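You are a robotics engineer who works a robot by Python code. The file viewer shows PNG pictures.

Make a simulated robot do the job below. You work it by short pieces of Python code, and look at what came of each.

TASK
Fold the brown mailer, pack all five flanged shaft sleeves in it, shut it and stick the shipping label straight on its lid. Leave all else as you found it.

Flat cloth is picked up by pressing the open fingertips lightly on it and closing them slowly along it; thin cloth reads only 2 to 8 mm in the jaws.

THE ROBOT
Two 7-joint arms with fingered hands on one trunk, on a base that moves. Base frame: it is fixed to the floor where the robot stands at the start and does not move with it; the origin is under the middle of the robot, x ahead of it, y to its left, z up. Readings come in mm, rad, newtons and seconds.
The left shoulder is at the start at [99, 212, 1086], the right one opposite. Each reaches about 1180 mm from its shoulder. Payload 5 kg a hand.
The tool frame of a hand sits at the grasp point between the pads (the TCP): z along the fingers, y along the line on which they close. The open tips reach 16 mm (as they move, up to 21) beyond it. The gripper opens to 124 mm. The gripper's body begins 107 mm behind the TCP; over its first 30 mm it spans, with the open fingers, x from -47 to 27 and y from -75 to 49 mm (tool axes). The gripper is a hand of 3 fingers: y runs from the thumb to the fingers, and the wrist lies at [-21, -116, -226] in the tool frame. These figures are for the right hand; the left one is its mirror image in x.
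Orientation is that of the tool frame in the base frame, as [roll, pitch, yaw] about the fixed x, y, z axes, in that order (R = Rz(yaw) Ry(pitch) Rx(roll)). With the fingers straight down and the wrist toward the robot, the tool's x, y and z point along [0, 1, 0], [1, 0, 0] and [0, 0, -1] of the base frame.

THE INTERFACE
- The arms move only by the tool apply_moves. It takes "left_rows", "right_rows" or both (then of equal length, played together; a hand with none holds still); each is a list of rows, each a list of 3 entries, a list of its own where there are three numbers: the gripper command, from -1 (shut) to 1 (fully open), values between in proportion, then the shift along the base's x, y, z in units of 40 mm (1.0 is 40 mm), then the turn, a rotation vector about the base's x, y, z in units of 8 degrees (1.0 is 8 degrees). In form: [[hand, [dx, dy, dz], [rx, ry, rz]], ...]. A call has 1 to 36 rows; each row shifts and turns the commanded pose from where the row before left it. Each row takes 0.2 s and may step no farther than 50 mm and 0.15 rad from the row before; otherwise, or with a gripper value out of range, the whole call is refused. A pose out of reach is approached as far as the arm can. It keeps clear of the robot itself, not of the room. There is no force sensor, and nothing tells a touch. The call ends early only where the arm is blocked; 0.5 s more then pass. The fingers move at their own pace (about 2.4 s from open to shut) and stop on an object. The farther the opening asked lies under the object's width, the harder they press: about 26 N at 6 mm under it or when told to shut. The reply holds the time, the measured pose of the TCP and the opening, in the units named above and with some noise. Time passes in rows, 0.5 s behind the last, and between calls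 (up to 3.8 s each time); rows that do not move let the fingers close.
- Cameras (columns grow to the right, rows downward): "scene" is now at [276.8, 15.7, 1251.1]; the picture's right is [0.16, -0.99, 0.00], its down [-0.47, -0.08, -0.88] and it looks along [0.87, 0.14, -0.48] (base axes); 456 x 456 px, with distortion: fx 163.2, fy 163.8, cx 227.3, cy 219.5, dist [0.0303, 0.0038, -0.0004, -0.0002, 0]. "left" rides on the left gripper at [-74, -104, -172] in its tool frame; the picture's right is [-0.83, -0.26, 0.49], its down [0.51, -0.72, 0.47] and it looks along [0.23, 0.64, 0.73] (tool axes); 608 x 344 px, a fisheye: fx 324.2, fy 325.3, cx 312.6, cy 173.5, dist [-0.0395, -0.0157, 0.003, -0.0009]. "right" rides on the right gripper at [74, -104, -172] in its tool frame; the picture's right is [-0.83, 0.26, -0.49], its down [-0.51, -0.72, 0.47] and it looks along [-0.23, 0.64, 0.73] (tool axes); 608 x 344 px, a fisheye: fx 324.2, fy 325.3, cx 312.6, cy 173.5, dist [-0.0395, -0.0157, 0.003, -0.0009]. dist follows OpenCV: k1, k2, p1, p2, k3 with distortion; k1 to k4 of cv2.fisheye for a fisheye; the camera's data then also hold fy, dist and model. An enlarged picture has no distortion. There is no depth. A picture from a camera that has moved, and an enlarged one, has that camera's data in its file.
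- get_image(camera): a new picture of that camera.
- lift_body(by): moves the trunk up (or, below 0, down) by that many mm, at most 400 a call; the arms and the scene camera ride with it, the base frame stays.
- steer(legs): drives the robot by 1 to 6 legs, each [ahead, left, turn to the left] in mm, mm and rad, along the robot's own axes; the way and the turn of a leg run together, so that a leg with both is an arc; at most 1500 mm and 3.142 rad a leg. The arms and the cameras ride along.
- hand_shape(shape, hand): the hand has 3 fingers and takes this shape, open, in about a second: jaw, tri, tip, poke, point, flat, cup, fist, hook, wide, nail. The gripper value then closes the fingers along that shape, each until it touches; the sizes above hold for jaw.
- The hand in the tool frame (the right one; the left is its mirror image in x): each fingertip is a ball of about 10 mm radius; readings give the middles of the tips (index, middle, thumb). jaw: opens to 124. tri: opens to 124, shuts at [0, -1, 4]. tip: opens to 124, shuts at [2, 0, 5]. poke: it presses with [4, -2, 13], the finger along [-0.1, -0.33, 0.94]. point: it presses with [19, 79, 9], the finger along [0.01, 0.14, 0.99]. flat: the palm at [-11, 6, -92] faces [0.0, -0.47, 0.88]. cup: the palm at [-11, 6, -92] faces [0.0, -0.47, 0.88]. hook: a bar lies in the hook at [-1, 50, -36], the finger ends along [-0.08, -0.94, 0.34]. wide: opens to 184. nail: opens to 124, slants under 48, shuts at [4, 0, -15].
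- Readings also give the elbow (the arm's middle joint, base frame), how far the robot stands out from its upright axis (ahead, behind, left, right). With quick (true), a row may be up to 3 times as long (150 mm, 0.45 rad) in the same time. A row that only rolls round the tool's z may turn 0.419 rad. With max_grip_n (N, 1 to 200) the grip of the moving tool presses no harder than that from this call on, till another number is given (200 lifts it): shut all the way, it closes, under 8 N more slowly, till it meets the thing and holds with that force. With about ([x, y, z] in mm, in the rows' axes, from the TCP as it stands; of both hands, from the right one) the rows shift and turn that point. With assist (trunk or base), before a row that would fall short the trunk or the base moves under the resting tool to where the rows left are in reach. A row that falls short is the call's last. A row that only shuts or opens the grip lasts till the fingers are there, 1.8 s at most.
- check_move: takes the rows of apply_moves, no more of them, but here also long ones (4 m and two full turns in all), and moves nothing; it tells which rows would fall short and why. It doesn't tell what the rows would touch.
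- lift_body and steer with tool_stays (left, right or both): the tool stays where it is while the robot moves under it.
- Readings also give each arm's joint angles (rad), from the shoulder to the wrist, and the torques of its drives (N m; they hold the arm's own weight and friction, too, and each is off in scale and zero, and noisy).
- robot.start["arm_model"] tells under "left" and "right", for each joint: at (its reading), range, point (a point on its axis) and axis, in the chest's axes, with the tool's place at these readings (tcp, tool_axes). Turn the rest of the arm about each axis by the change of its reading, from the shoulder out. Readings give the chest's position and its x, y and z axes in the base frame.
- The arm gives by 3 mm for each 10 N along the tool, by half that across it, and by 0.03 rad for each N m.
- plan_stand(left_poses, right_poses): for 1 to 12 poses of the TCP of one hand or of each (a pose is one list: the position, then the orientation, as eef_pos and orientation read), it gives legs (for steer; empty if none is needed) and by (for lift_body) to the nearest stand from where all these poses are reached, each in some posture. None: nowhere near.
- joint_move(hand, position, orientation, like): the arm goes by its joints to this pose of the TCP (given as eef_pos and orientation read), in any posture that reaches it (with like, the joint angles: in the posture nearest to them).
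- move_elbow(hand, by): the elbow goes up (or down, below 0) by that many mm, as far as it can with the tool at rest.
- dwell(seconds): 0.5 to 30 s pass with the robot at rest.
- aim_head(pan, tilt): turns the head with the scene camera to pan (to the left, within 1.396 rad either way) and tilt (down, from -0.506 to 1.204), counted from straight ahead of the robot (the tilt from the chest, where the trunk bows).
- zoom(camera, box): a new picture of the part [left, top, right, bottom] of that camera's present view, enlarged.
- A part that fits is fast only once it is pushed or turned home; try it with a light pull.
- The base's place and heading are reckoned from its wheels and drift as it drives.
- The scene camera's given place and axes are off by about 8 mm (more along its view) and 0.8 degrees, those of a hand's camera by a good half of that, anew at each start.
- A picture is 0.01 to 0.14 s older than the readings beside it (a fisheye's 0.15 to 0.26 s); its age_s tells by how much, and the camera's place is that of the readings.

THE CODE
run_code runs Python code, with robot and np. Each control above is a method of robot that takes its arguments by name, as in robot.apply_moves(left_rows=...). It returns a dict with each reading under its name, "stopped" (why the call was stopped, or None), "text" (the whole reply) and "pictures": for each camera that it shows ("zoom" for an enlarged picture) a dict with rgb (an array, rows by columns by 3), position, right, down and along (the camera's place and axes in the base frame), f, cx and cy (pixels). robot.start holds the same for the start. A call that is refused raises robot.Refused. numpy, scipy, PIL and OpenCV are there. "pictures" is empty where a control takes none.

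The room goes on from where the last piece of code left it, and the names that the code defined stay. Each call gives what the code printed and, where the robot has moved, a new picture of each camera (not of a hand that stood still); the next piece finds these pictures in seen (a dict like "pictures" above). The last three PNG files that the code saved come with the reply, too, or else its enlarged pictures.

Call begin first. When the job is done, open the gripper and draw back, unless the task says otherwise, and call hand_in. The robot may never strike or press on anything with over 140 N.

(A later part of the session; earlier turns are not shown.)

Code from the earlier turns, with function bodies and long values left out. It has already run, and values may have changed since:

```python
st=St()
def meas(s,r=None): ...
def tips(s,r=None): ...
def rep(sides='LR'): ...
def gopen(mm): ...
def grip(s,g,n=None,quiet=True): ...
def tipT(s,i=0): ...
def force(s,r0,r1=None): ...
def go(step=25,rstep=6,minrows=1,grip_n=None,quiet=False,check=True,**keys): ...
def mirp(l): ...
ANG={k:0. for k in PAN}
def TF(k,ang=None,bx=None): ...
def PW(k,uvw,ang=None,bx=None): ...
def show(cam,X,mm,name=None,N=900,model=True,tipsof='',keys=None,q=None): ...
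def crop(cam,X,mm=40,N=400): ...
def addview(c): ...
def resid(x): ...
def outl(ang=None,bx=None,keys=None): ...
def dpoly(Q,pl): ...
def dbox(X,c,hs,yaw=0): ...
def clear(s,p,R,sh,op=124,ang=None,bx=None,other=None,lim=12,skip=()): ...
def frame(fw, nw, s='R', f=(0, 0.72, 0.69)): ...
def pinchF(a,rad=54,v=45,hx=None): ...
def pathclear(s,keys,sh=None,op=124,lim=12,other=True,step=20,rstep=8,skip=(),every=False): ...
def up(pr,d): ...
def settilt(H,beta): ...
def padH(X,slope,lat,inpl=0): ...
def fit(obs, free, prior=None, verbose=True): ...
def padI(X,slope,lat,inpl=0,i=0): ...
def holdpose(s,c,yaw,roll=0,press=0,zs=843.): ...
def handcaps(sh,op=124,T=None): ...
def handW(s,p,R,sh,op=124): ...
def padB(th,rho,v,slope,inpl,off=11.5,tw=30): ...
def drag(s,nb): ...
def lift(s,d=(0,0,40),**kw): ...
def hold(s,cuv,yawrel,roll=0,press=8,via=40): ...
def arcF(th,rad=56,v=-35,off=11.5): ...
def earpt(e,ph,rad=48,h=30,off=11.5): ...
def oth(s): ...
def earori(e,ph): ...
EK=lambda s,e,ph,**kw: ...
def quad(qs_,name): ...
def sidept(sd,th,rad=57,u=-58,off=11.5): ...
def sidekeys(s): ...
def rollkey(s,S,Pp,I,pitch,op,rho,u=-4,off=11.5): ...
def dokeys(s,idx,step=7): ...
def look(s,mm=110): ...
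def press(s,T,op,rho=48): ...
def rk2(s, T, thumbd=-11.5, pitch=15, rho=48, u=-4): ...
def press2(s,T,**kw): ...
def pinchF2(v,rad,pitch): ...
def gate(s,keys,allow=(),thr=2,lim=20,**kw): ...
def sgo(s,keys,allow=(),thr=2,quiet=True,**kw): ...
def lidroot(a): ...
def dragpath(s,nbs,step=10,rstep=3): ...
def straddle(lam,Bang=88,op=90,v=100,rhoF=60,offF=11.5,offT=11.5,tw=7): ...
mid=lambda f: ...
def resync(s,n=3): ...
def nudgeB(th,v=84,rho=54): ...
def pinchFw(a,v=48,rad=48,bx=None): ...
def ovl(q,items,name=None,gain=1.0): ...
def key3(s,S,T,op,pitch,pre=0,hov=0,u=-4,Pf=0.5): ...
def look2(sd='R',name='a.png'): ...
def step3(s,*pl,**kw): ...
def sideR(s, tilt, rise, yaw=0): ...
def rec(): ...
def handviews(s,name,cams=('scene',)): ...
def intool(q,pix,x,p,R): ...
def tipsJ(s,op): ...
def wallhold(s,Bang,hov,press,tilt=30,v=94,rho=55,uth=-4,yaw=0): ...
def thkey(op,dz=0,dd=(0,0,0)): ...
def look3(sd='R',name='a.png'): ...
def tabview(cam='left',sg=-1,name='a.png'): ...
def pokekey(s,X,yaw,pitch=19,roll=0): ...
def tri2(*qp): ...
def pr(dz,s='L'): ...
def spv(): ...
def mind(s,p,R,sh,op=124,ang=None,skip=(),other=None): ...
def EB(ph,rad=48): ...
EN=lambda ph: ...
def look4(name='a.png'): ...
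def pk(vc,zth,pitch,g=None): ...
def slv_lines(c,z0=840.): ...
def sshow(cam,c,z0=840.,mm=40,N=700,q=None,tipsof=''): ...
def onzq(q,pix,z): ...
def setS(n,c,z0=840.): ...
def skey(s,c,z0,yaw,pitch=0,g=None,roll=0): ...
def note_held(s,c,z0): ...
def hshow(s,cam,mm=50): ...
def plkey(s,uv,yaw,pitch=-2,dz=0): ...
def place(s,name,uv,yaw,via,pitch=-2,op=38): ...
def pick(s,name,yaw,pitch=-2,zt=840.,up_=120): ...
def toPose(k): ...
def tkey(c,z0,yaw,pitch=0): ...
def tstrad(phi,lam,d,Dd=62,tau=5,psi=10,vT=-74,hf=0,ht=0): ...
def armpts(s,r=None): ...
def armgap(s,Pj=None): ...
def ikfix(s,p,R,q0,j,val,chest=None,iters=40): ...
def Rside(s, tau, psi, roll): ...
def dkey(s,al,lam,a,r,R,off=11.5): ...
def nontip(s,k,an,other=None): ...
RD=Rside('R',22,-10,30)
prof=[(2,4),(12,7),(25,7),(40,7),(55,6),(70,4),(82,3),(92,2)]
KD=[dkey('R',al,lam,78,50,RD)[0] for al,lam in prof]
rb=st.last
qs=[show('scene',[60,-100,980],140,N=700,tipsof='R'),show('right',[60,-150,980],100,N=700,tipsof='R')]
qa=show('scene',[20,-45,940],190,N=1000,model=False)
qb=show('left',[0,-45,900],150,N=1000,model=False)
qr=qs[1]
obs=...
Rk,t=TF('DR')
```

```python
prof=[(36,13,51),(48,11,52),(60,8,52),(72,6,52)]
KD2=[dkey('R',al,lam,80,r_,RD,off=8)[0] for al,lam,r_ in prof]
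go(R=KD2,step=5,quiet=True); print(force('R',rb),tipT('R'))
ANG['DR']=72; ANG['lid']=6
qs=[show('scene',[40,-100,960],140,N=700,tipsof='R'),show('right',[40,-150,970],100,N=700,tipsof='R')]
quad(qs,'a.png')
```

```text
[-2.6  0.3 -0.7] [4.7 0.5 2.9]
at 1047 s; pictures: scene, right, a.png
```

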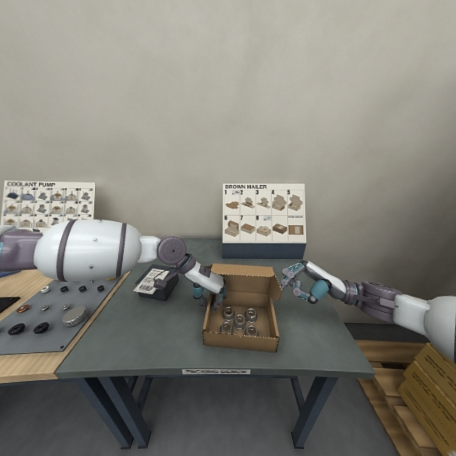

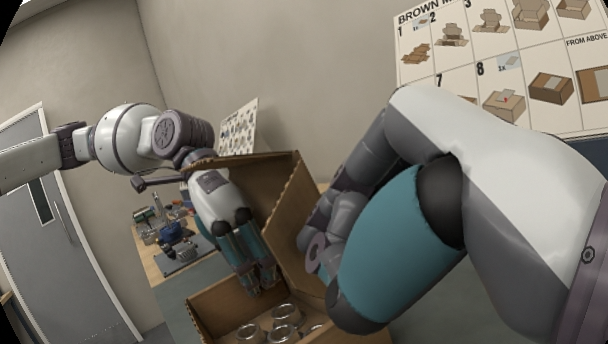

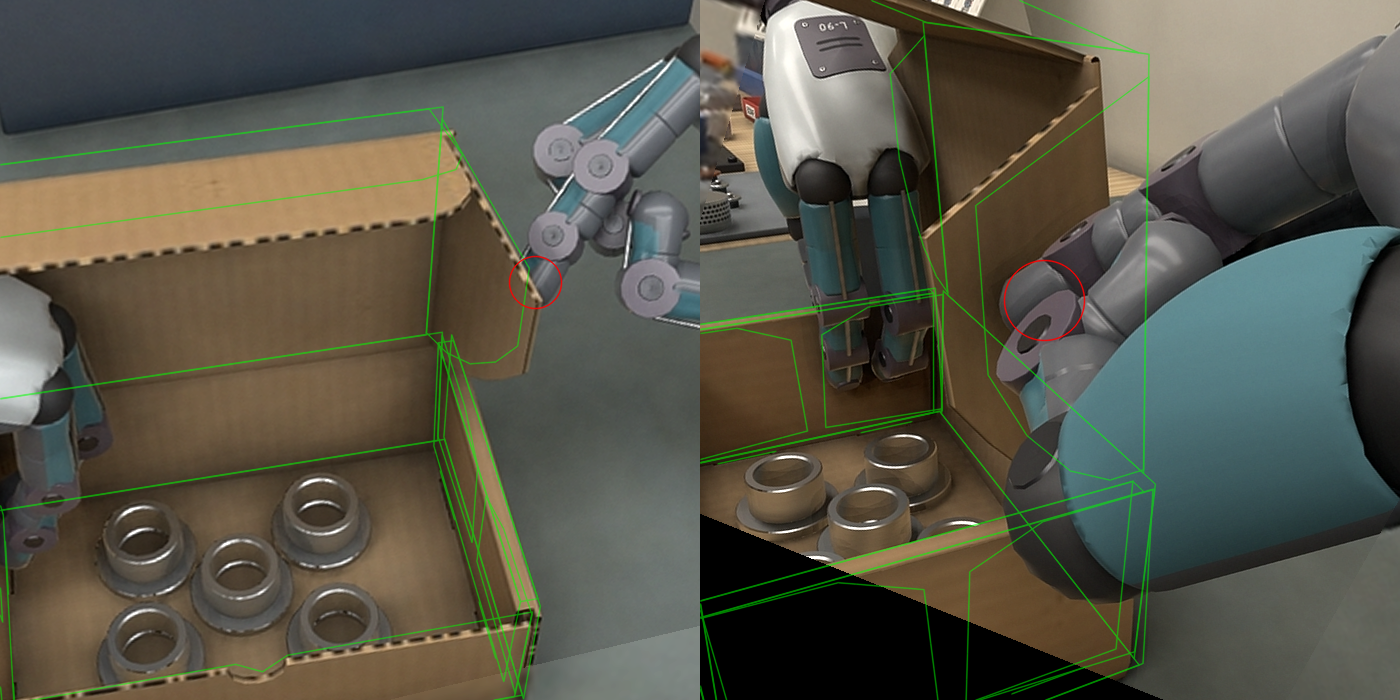

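```python
obs=[(qs[0],'SR',(-70.8,-181.9),(541,619)),(qs[0],'lid',(276.2,-97.3),(453,132)),(qs[0],'DR',(247.7,-160.7),(541,300)),(qs[0],'DR',(202.5,-160.7),(526,373)),(qs[0],'T',(344,0),(220,247)),(qs[0],'F',(-132.2,0),(258,677)),
 (qs[1],'lid',(276.2,-97.3),(398,58)),(qs[1],'DR',(247.7,-160.7),(226,236))]
fit(obs,['x','yaw','lid','DR','T'])
Rk,t=TF('DR'); c=(tips('R')[0]-t)@Rk; print(c)
cmdtip=st.cmd['R'][0]+st.cmd['R'][1]@np.array([3.5,2.5,5.]); print((cmdtip-t)@Rk)
```

```text
{'x': 7.6, 'yaw': -4.5, 'lid': 10.5, 'DR': 70.9, 'T': 64.9} res [0.5 1.4 0.9 0.7 3.6 1.2 1.  0.4]
[ 226.3 -139.6  -14.4]
[ 224.8 -138.1  -10.1]
at 1047 s; pictures: none, as the robot has not moved
```

```python
prof=[(80,9,43),(88,8,43),(94,7,43)]
KD3=[dkey('R',al,lam,83,r_,RD,off=10)[0] for al,lam,r_ in prof]
go(R=KD3,step=4,quiet=True); print(force('R',rb),tipT('R'))
ANG['DR']=94; ANG['lid']=7
q0=show('scene',[40,-100,960],140,N=700,tipsof='R'); q1=show('right',[40,-130,970],100,N=700,tipsof='R')
quad([q0,q1],'a.png')
```

```text
[-2.5  0.1 -1.4] [  6.8 -10.2  -1.4]
at 1048 s; pictures: scene, right, a.png
```

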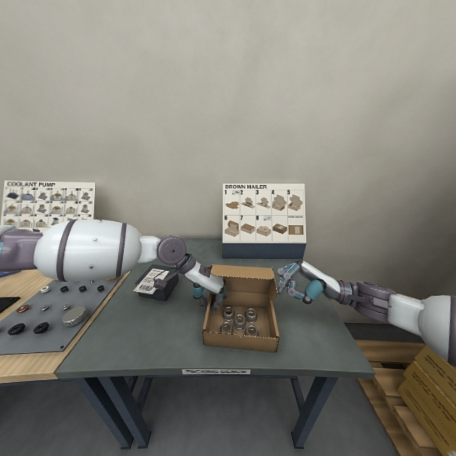

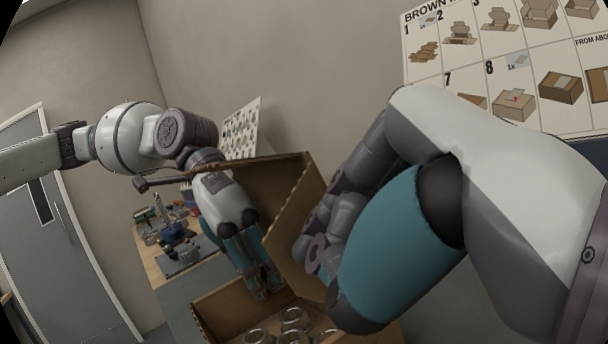

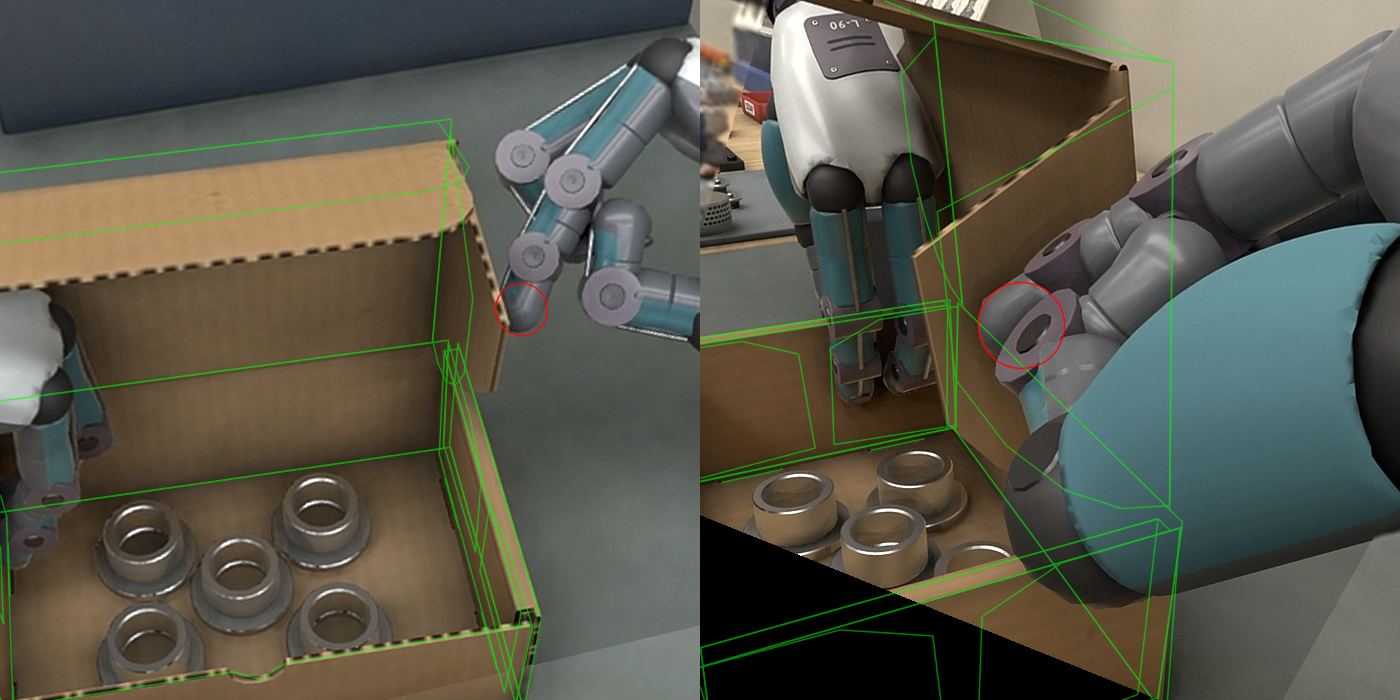

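```python
obs=[(q0,'SR',(-70.8,-181.9),(541,619)),(q0,'lid',(276.2,-97.3),(458,142)),(q0,'DR',(247.7,-160.7),(508,325)),(q0,'DR',(202.5,-160.7),(495,390)),(q0,'T',(344,0),(222,263)),(q0,'F',(-132.2,0),(258,677)),
 (q1,'lid',(276.2,-97.3),(425,67)),(q1,'DR',(247.7,-160.7),(216,254))]
fit(obs,['lid','DR','T'])
p,R=st.cmd['R']
go(R=[(p+[8,-15,0],R),(p+[22,-45,5],R)],step=6,quiet=True); print(tipT('R'))
ANG['DR']=48; ANG['lid']=8
for tau in (15,25):
  for psi in (25,35,45):
    for roll in (0,15,30):
        R=Rside('R',tau,psi,roll); o=[nontip('R',*dkey('R',al,lam,92,42,R,off=10)) for al,lam in ((45,8),(70,8),(93,8),(93,30),(93,55))]
        print(tau,psi,roll,'yv %.2f'%(TF('base')[0].T@R)[1,1],' '.join('%.0f:%s/%s'%x for x in o))
qs=[show('scene',[40,-100,960],140,N=700,tipsof='R'),show('right',[40,-130,970],100,N=700,tipsof='R')]
quad(qs,'a.png')
```

```text
{'lid': 12.4, 'DR': 83.5, 'T': 64.5} res [0.5 0.6 0.1 0.2 3.5 1.2 1.3 0.7]
[3.7 0.4 4. ]
15 25 0 yv -0.42 10:DR/th1 16:DR/th1 24:DR/ix1 24:DR/ix1 24:DR/ix1
15 25 15 yv -0.35 12:DR/th1 18:DR/th1 23:DR/ix1 23:DR/ix1 21:SR/th1
15 25 30 yv -0.25 13:DR/th1 20:DR/th1 22:DR/ix1 22:DR/ix1 17:SR/th1
15 35 0 yv -0.57 10:DR/th1 13:DR/th1 21:DR/th1 20:DR/th1 23:DR/th1
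15 35 15 yv -0.50 12:DR/th1 15:DR/th1 23:DR/ix1 21:DR/th1 17:SR/th1
15 35 30 yv -0.39 12:DR/ix1 17:DR/th1 22:DR/ix1 22:DR/ix1 12:SR/th1
15 45 0 yv -0.71 10:DR/ix1 11:DR/th1 17:DR/th1 16:DR/th1 16:T/th1
15 45 15 yv -0.64 9:DR/ix1 13:DR/th1 19:DR/th1 16:DR/th1 15:SR/th1
15 45 30 yv -0.52 8:DR/ix1 14:DR/th1 21:DR/ix1 19:DR/th1 9:SR/th1
25 25 0 yv -0.42 9:DR/th1 14:DR/th1 23:DR/ix1 22:DR/ix1 22:DR/ix1
25 25 15 yv -0.31 10:DR/th1 17:DR/th1 21:DR/ix1 21:DR/ix1 21:DR/ix1
25 25 30 yv -0.17 13:DR/th1 19:DR/ix1 20:DR/ix1 20:DR/ix1 19:DR/ix1
25 35 0 yv -0.57 9:DR/th1 11:DR/th1 19:DR/th1 20:DR/th1 17:T/th1
25 35 15 yv -0.46 10:DR/th1 13:DR/th1 21:DR/th1 20:DR/th1 21:DR/ix1
25 35 30 yv -0.32 12:DR/th1 16:DR/th1 20:DR/ix1 19:DR/ix1 18:SR/th1
25 45 0 yv -0.71 10:DR/ix1 9:DR/th1 15:DR/th1 16:DR/th1 9:T/th1
25 45 15 yv -0.61 9:DR/ix1 11:DR/th1 17:DR/th1 16:DR/th1 17:T/th1
25 45 30 yv -0.46 8:DR/ix1 13:DR/th1 19:DR/ix1 18:DR/th1 15:SR/th1
at 1050 s; pictures: scene, right, a.png
```

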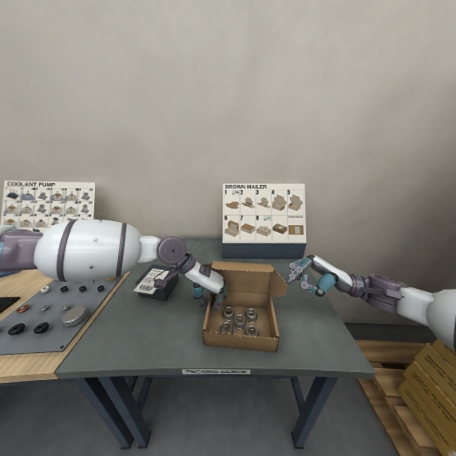

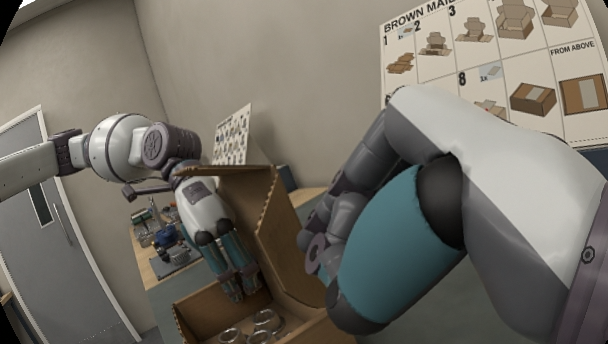

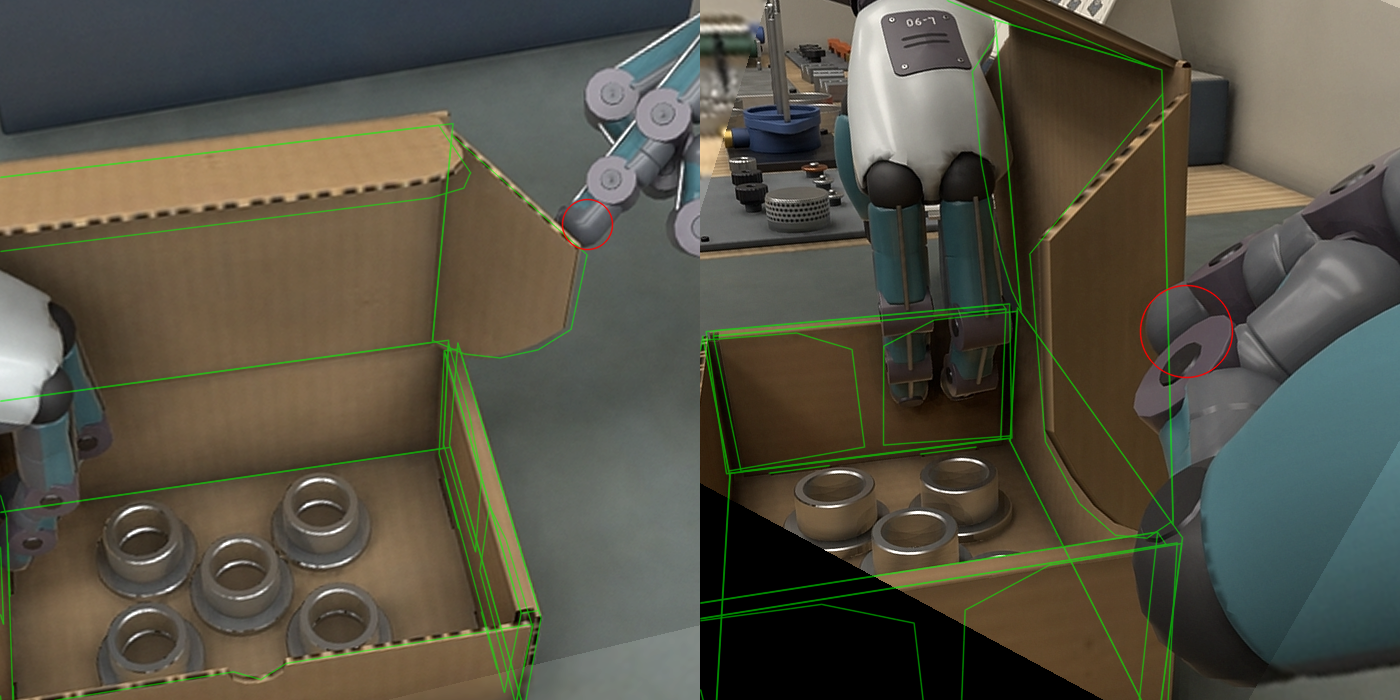

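```python
obs=[(qs[0],'lid',(276.2,-97.3),(447,113)),(qs[0],'DR',(247.7,-160.7),(579,245)),(qs[0],'T',(344,0),(208,208)),(qs[1],'lid',(276.2,-97.3),(487,63)),(qs[1],'DR',(247.7,-160.7),(346,238))]
fit(obs,['lid','DR','T'])
RD2=Rside('R',22,35,12)
kpre,_=dkey('R',ANG['DR'],ANG['lid'],90,48,RD2,off=25)
p,R=st.cmd['R']
K=[(p+[5,-25,10],R),(kpre[0]+[5,-20,5],RD2),kpre]
sgo('R',K,step=12,rstep=4,quiet=False); print(armgap('R'))
rb=st.last
prof=[(49,5,48),(60,7,48),(72,7,48),(84,6,48),(94,5,48)]
KD4=[dkey('R',al,lam,90,r_,RD2,off=9)[0] for al,lam,r_ in prof]
go(R=KD4,step=4,quiet=True); print(force('R',rb),tipT('R'))
ANG['DR']=94; ANG['lid']=5
q0=show('scene',[40,-100,960],140,N=700,tipsof='R'); q1=show('right',[40,-130,970],100,N=700,tipsof='R')
quad([q0,q1],'a.png')
```

```text
{'lid': 5.2, 'DR': 50.2, 'T': 66.7} res [0.9 0.7 1.6 1.2 0.6]
R 21 close: DR/ix2:12@20
R poke p [  43.1 -198.4 1002.8] ypr [-10.3  27.1  65.1] err [ 1.5 -0.5  0.7] rerr [ 0.   0.  -0.3] open 0.0 elb [-427.  -663.5 1133.8]
   q [1.13, 1.35, -1.12, 2.42, 2.77, 0.81, -0.35] tau [19.79, 21.91, 15.72, 7.77, -1.44, 0.0, 0.01]
(166, 'table')
[-8.2 -1.5  1.6] [4.9 0.5 4.3]
at 1059 s; pictures: scene, right, a.png
```

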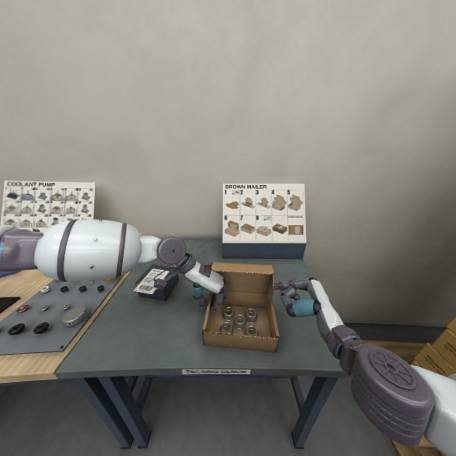

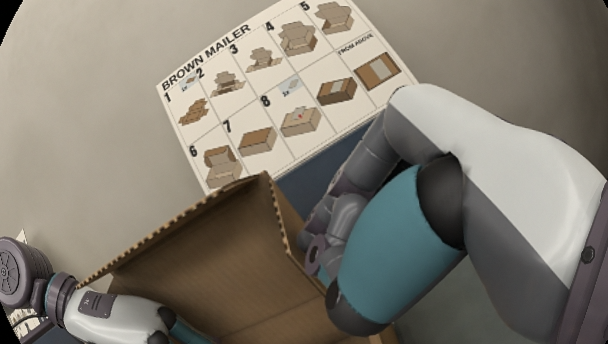

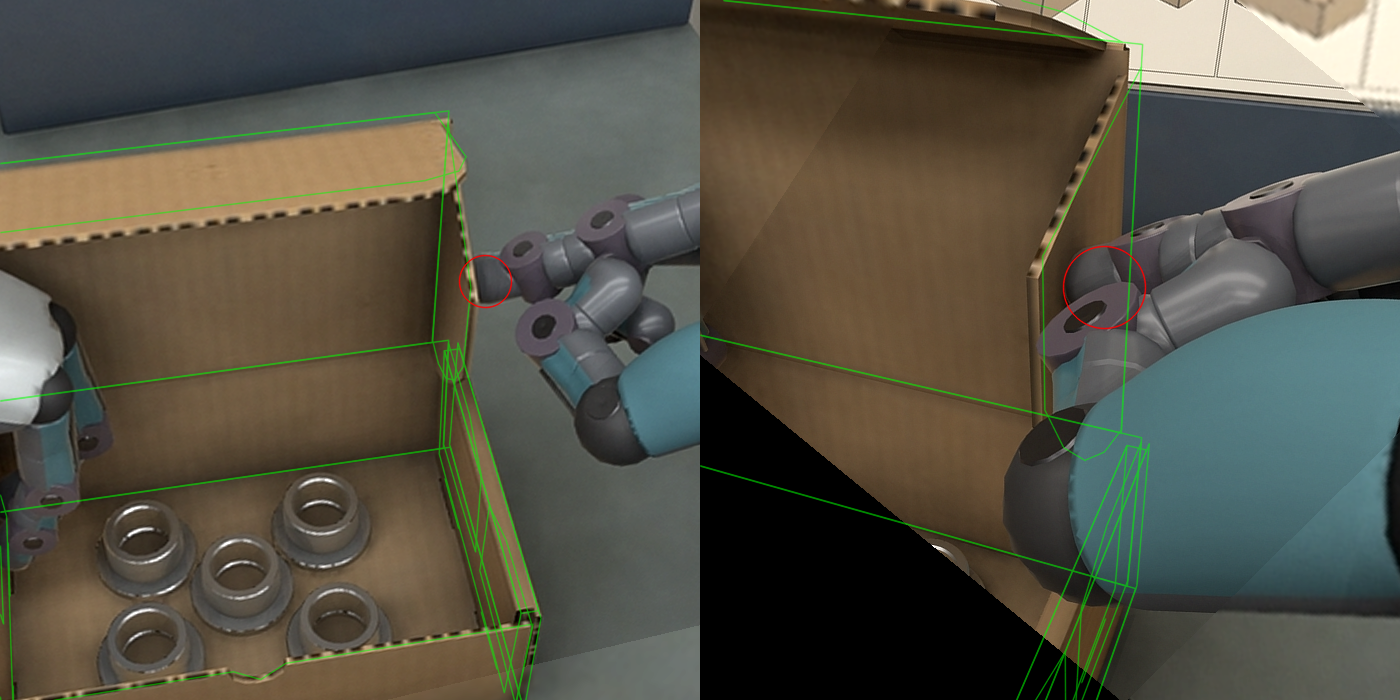

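```python
obs=[(q0,'lid',(276.2,-97.3),(449,121)),(q0,'DR',(247.7,-160.7),(476,302)),(q0,'T',(344,0),(212,219)),(q1,'lid',(276.2,-97.3),(427,47)),(q1,'DR',(247.7,-160.7),(334,276))]
fit(obs,['lid','DR','T'])
K=[dkey('R',93,lam,90,48,RD2,off=9)[0] for lam in (-5,-15,-25)]
go(R=K,step=4,quiet=False); print(tipT('R'),armgap('R'))
ANG['lid']=-22
q0=show('scene',[60,-100,960],140,N=700,tipsof='R'); q1=show('right',[70,-130,990],100,N=700,tipsof='R')
quad([q0,q1],'a.png')
```

```text
{'lid': 7.6, 'DR': 93.6, 'T': 64.0} res [1.1 0.7 2.3 2.7 0.8]
R poke p [  70.6 -159.3 1015.7] ypr [-10.2  27.2  65.1] err [ 1.7 -2.9  0.9] rerr [ 0.1 -0.  -0.3] open 0.0 elb [-364.4 -648.7 1124.5]
   q [1.39, 1.24, -1.32, 2.4, 2.86, 0.91, -0.4] tau [21.53, 14.77, 15.59, 8.02, -1.38, -0.3, -0.16]
[3.6 3.2 5.1] (171, 'table')
at 1062 s; pictures: scene, right, a.png
```

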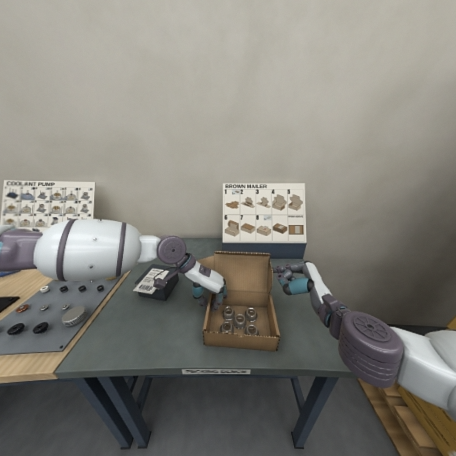

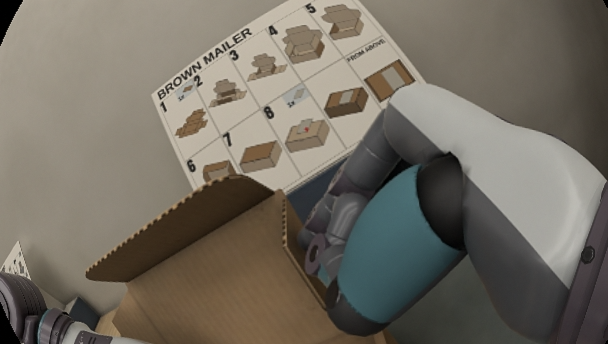

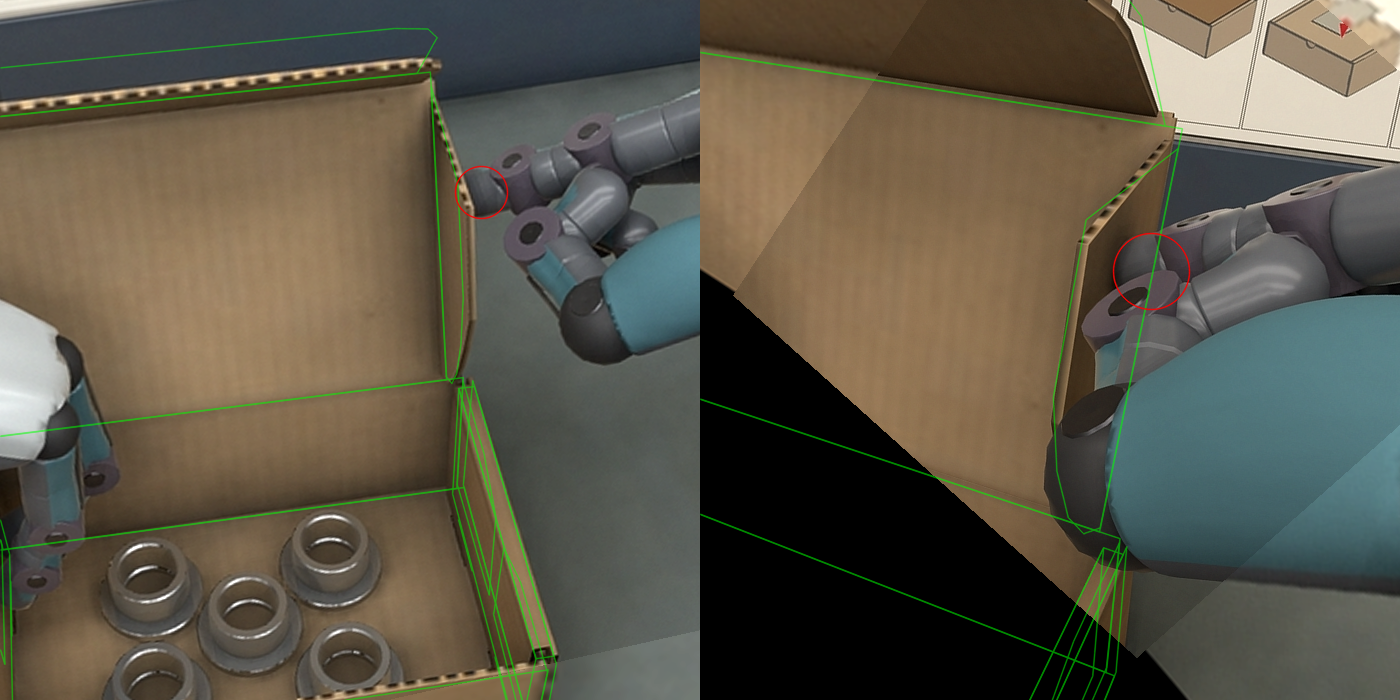

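```python
K=[dkey('R',92,lam,90,48,RD2,off=9)[0] for lam in (-33,)]
go(R=K,step=4,quiet=True); st.last=robot.dwell(seconds=1)
K=[dkey('R',al,lam,90,48,RD2,off=of)[0] for al,lam,of in ((90,-22,9),(80,-15,9),(66,-14,9),(52,-14,12))]
K.append((K[-1][0]+[0,-40,5],RD2))
go(R=K,step=6,quiet=False); print(tipT('R'),armgap('R'))
ANG['lid']=-12; ANG['DR']=58
q0=show('scene',[40,-45,960],190,N=900,tipsof='R'); q1=show('right',[70,-130,990],130,N=900,tipsof='R')
quad([q0,q1],'a.png')
```

```text
R poke p [  67.  -229.  1013.1] ypr [-9.9 27.3 65. ] err [ 3.1 -0.3  0.5] rerr [-0.1 -0.  -0.1] open 0.0 elb [-423.5 -671.5 1164.9]
   q [1.41, 1.41, -1.37, 2.36, 2.78, 0.74, -0.26] tau [19.67, 17.55, 14.88, 5.9, -1.25, 0.37, -0.05]
[3.6 0.6 3.3] (168, 'table')
at 1068 s; pictures: scene, right, a.png
```

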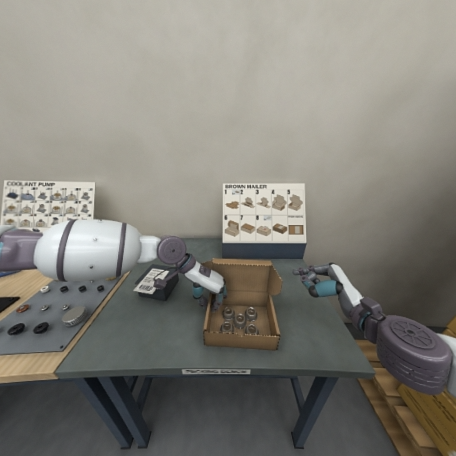

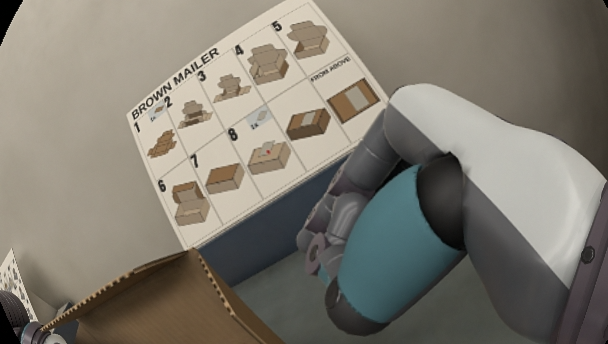

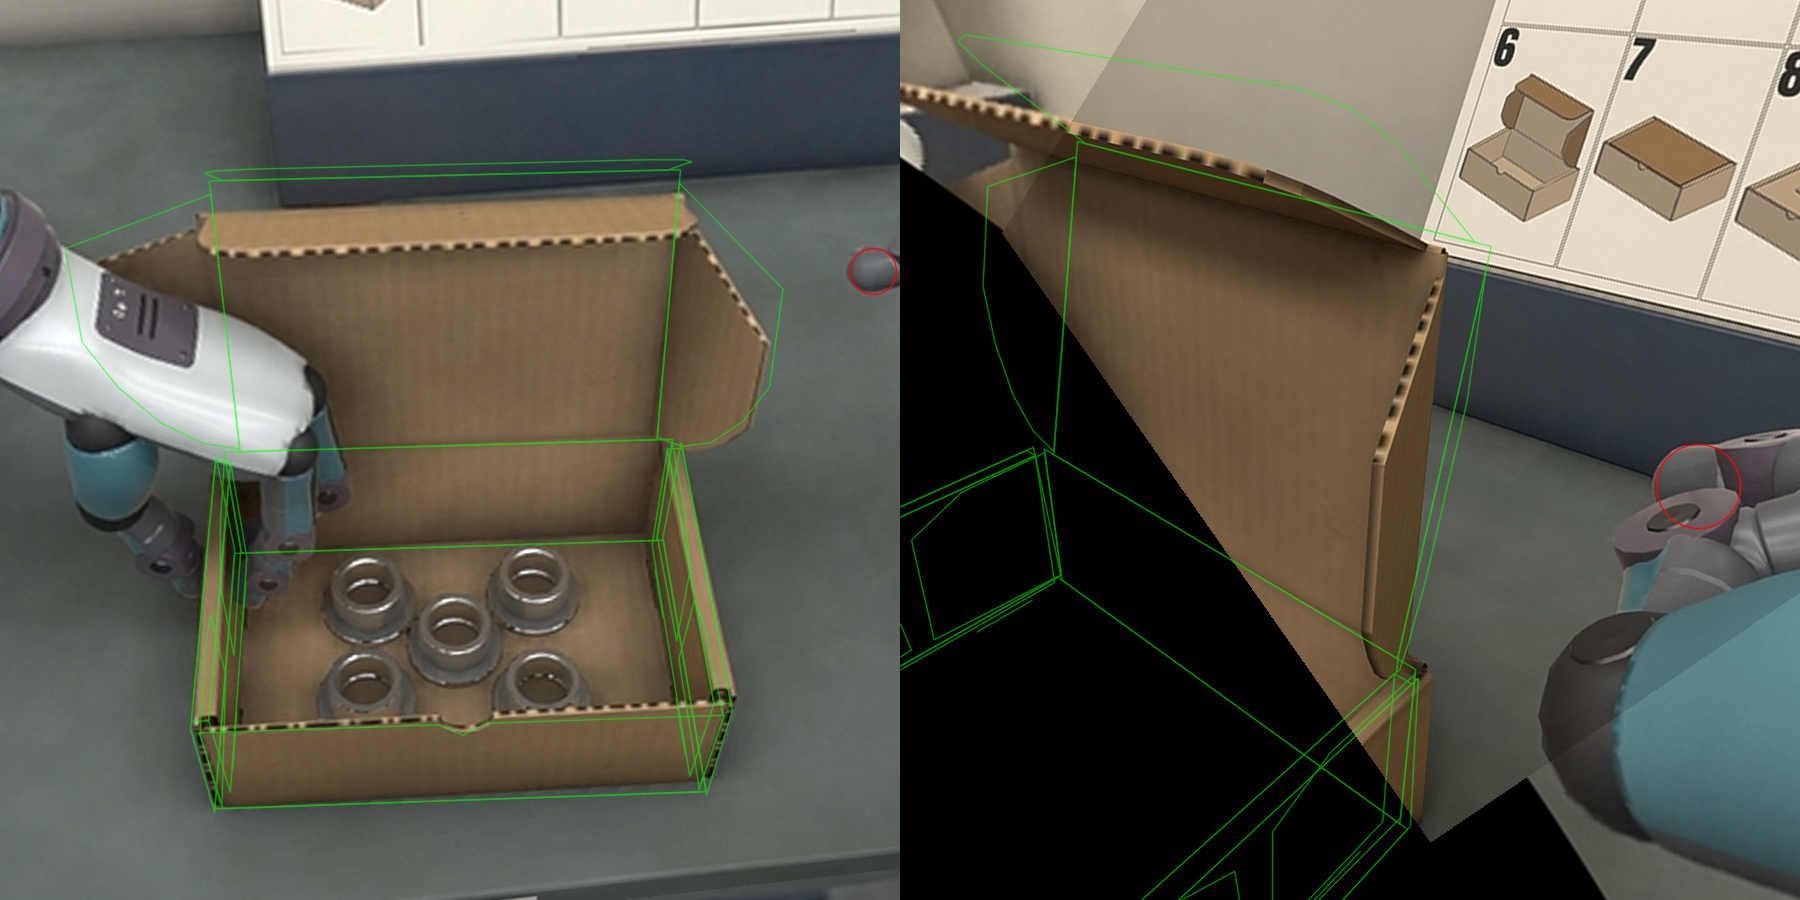

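```python
obs=[(q0,'lid',(276.2,-97.3),(683,196)),(q0,'lid',(276.2,97.3),(199,214)),(q0,'DR',(247.7,-160.7),(767,343)),(q0,'T',(344,0),(450,245)),(q0,'SR',(-70.8,-181.9),(735,698)),(q0,'SL',(-70.8,181.9),(195,728)),(q1,'lid',(276.2,-97.3),(546,251)),(q1,'DR',(247.7,-160.7),(478,462))]
fit(obs,['x','y','yaw','lid','DR','T'])
pc,Rc=st.cmd['L']
go(L=[(pc+[0,0,7],Rc)],step=3,quiet=True); grip('L',gopen(34))
p1=pc+[0,0,7]
K=[(p1+[-48,0,3],Rc),(p1+[-52,0,50],Rc),(p1+[-60,40,90],Rc),(np.array([-30,160,1060.]),Rc)]
sgo('L',K,step=15,quiet=False)
p,R=st.cmd['R']
sgo('R',[(np.array([20,-270,1080.]),R)],step=20,quiet=False)
```

```text
{'x': 10.7, 'y': -44.1, 'yaw': -3.2, 'lid': 0.1, 'DR': 66.1, 'T': 66.0} res [1.1 0.4 1.  1.1 0.3 0.5 1.9 1.6]
L 27 close: PL/th2:8@7 SL/th2:8@4 eFL/th2:10@2 IL/mi2:12@0 eBL/th2:15@0 S5/ix2:17@1 S1/mi2:19@0
L jaw p [ -29.3  156.9 1063.7] ypr [-90.4   0.2   0.1] err [ 0.7 -3.1  3.7] rerr [-0.2 -0.1 -0.4] open 34.4 elb [-279.2  625.7 1308.1]
   q [2.38, 1.08, -1.83, 2.1, 2.12, -0.99, -0.72] tau [32.67, -7.0, 15.05, -1.06, 0.64, 1.06, 0.38]
R 10 close: 
R poke p [  21.4 -269.6 1080.3] ypr [-10.2  27.4  65.4] err [1.4 0.4 0.3] rerr [ 0.3 -0.1 -0.4] open 0.0 elb [-498.8 -687.2 1239.5]
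   q [1.21, 1.61, -1.1, 2.47, 2.85, 0.65, -0.22] tau [15.35, 22.92, 14.32, 3.6, -1.28, 0.39, -0.05]
at 1078 s; pictures: scene, right, left
```

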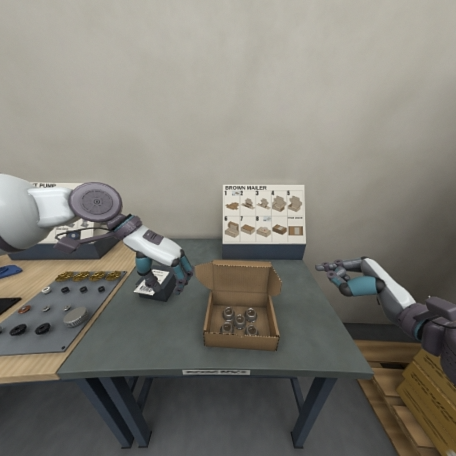

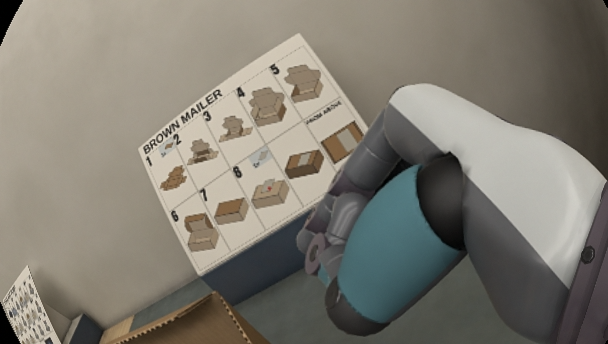

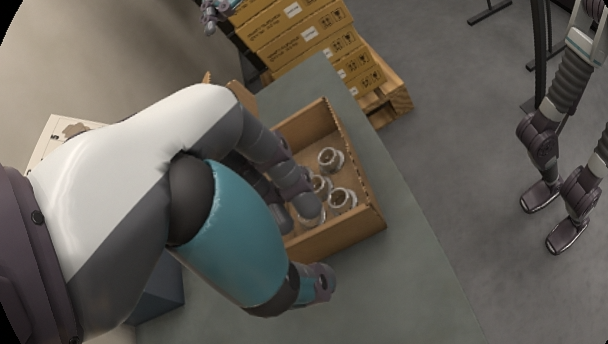

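```python
r=robot.steer(legs=[[-140,0,0]],tool_stays='both'); st.last=r; print(r['stopped'],r['robot x, y, heading'])
resync('L'); resync('R',1); rep(); print(armgap('L'),armgap('R'))
q0=show('scene',[40,-45,940],190,N=900,tipsof='R'); q1=show('left',[0,-45,900],150,N=900,tipsof='R')
quad([q0,q1],'a.png')
```

```text
None [216.7, -151.6, 0.248]
L jaw p [ -29.   157.3 1062.7] ypr [-90.3   0.1   0.1] err [0. 0. 0.] rerr [0. 0. 0.] open 34.4 elb [-277.2  618.9 1309.9]
   q [2.36, 1.07, -1.84, 2.09, 2.12, -0.99, -0.73] tau [32.49, -6.33, 14.86, -0.76, 0.82, 1.12, 0.28]
R poke p [  21.4 -269.2 1080.1] ypr [-10.3  27.2  65.4] err [0. 0. 0.] rerr [ 0.  0. -0.] open 0.0 elb [-499.  -684.2 1235.5]
   q [1.21, 1.6, -1.09, 2.46, 2.86, 0.65, -0.23] tau [13.74, 22.96, 14.89, 4.71, -1.21, 0.42, -0.05]
(319, 'label') (245, 'table')
at 1081 s; pictures: scene, a.png
```

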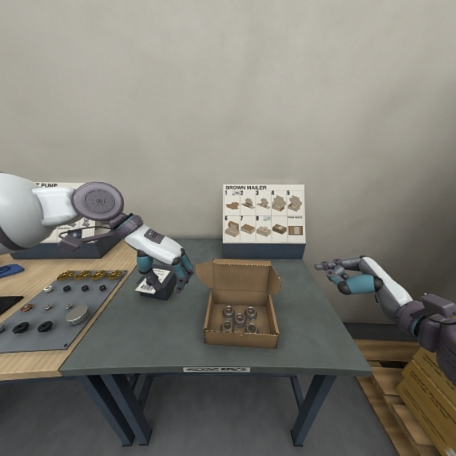

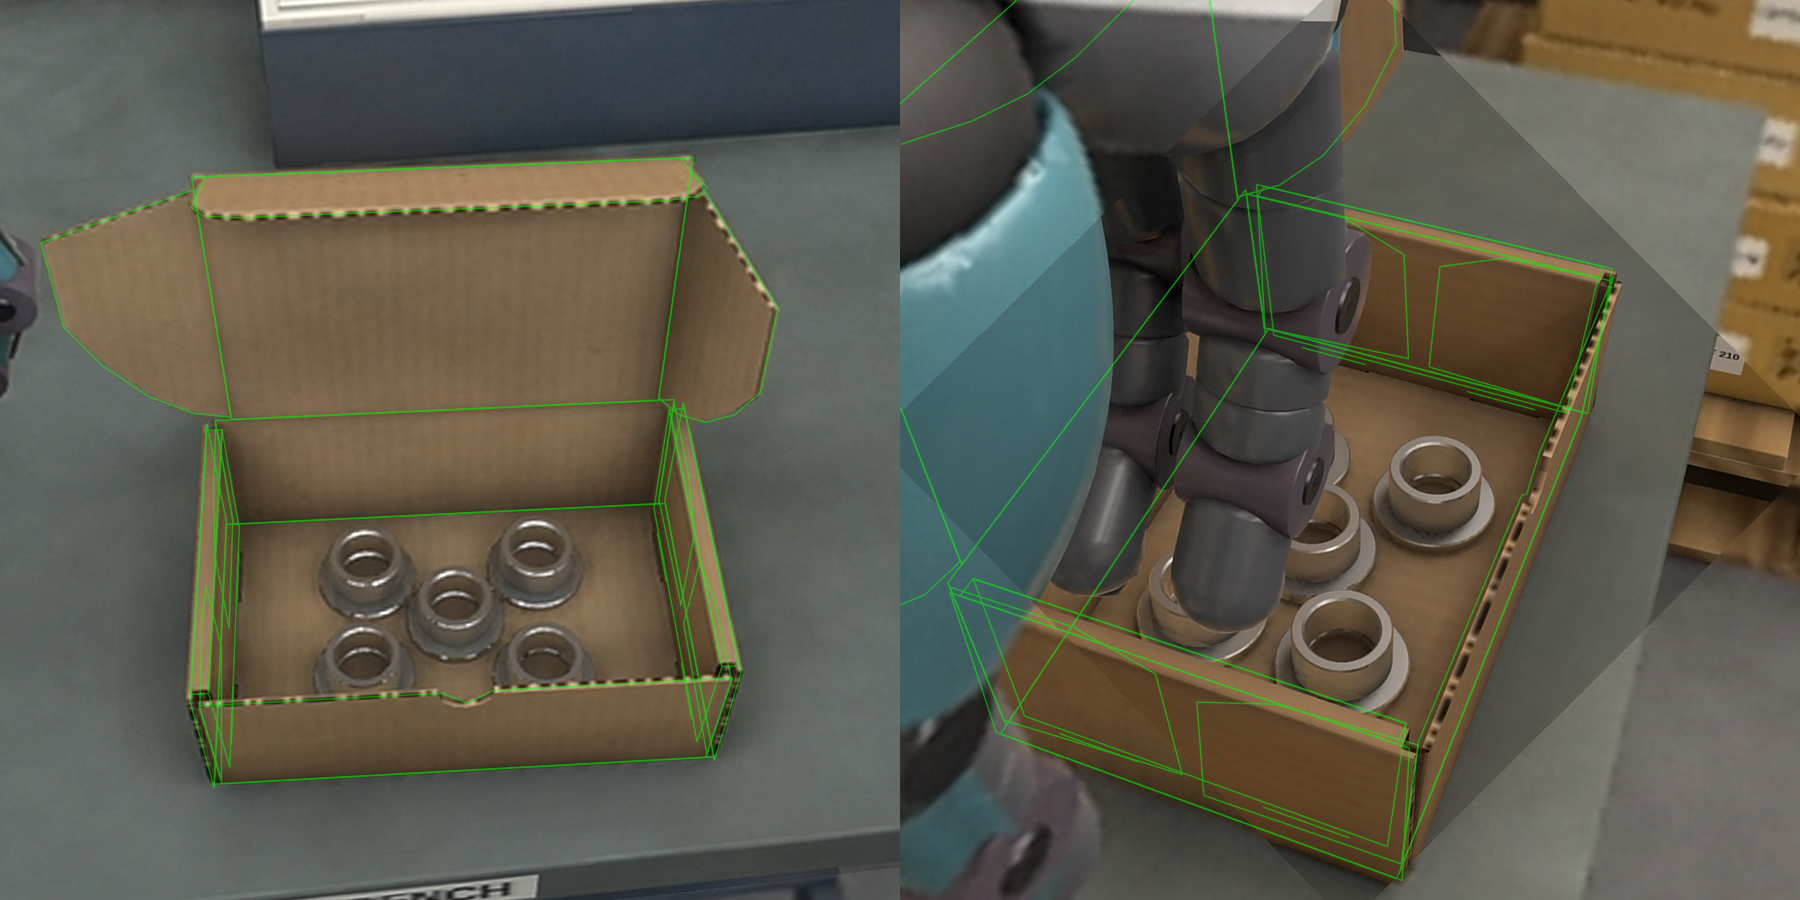

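```python
print(r['text'][:600])
r=robot.steer(legs=[[-130,0,0]]); st.last=r; print(r['stopped'],r['robot x, y, heading'])
resync('L'); resync('R',1); rep(); print(armgap('L'),armgap('R'))
q0=show('scene',[40,-45,940],190,N=900,tipsof='R'); q1=show('left',[0,-45,920],170,N=900,tipsof='R')
quad([q0,q1],'a.png')
```

```text
time_s: 1079.2
left_eef_pos: [733.0, 134.7, 1062.8]
left_orientation: [3.14, -0.001, 0.238]
left_opening: 34.4
left_shape: jaw
left_fingertips: [[-9.0, 26.2, 5.6], [15.6, 25.6, 5.7], [0.1, -28.4, 3.7]]
left_joint angles: [2.363, 1.075, -1.836, 2.087, 2.122, -0.991, -0.728]
left_joint torques: [32.63, -6.81, 15.29, -0.83, 0.73, 1.01, 0.32]
left_elbow: [381.2, 523.2, 1309.9]
right_eef_pos: [884.2, -267.4, 1080.1]
right_orientation: [2.667, -1.141, 1.634]
right_opening: 0.0
right_shape: poke
right_fingertips: [[3.6, 0.6, 3.3], [-12.8, -4.3, -57.8], [9.4, -4.0, -49.6]]
right_joint angles: [1.21, 1
None [95.7, -182.4, 0.245]
L jaw p [-158.4  158.6 1063.3] ypr [-90.3   0.1   0. ] err [0.1 0.  0. ] rerr [-0.  0. -0.] open 34.4 elb [-411.2  621.2 1308.6]
   q [2.36, 1.07, -1.84, 2.09, 2.12, -0.99, -0.73] tau [32.77, -6.66, 15.4, -0.28, 0.74, 1.14, 0.25]
R poke p [-108.3 -267.3 1079.4] ypr [-10.2  27.2  65.4] err [0. 0. 0.] rerr [-0.  0.  0.] open 0.0 elb [-628.9 -687.5 1236.8]
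   q [1.21, 1.6, -1.09, 2.46, 2.86, 0.65, -0.23] tau [14.61, 23.41, 14.86, 3.59, -1.21, 0.33, -0.14]
(363, 'label') (309, 'table')
at 1085 s; pictures: scene, right, left, a.png
```

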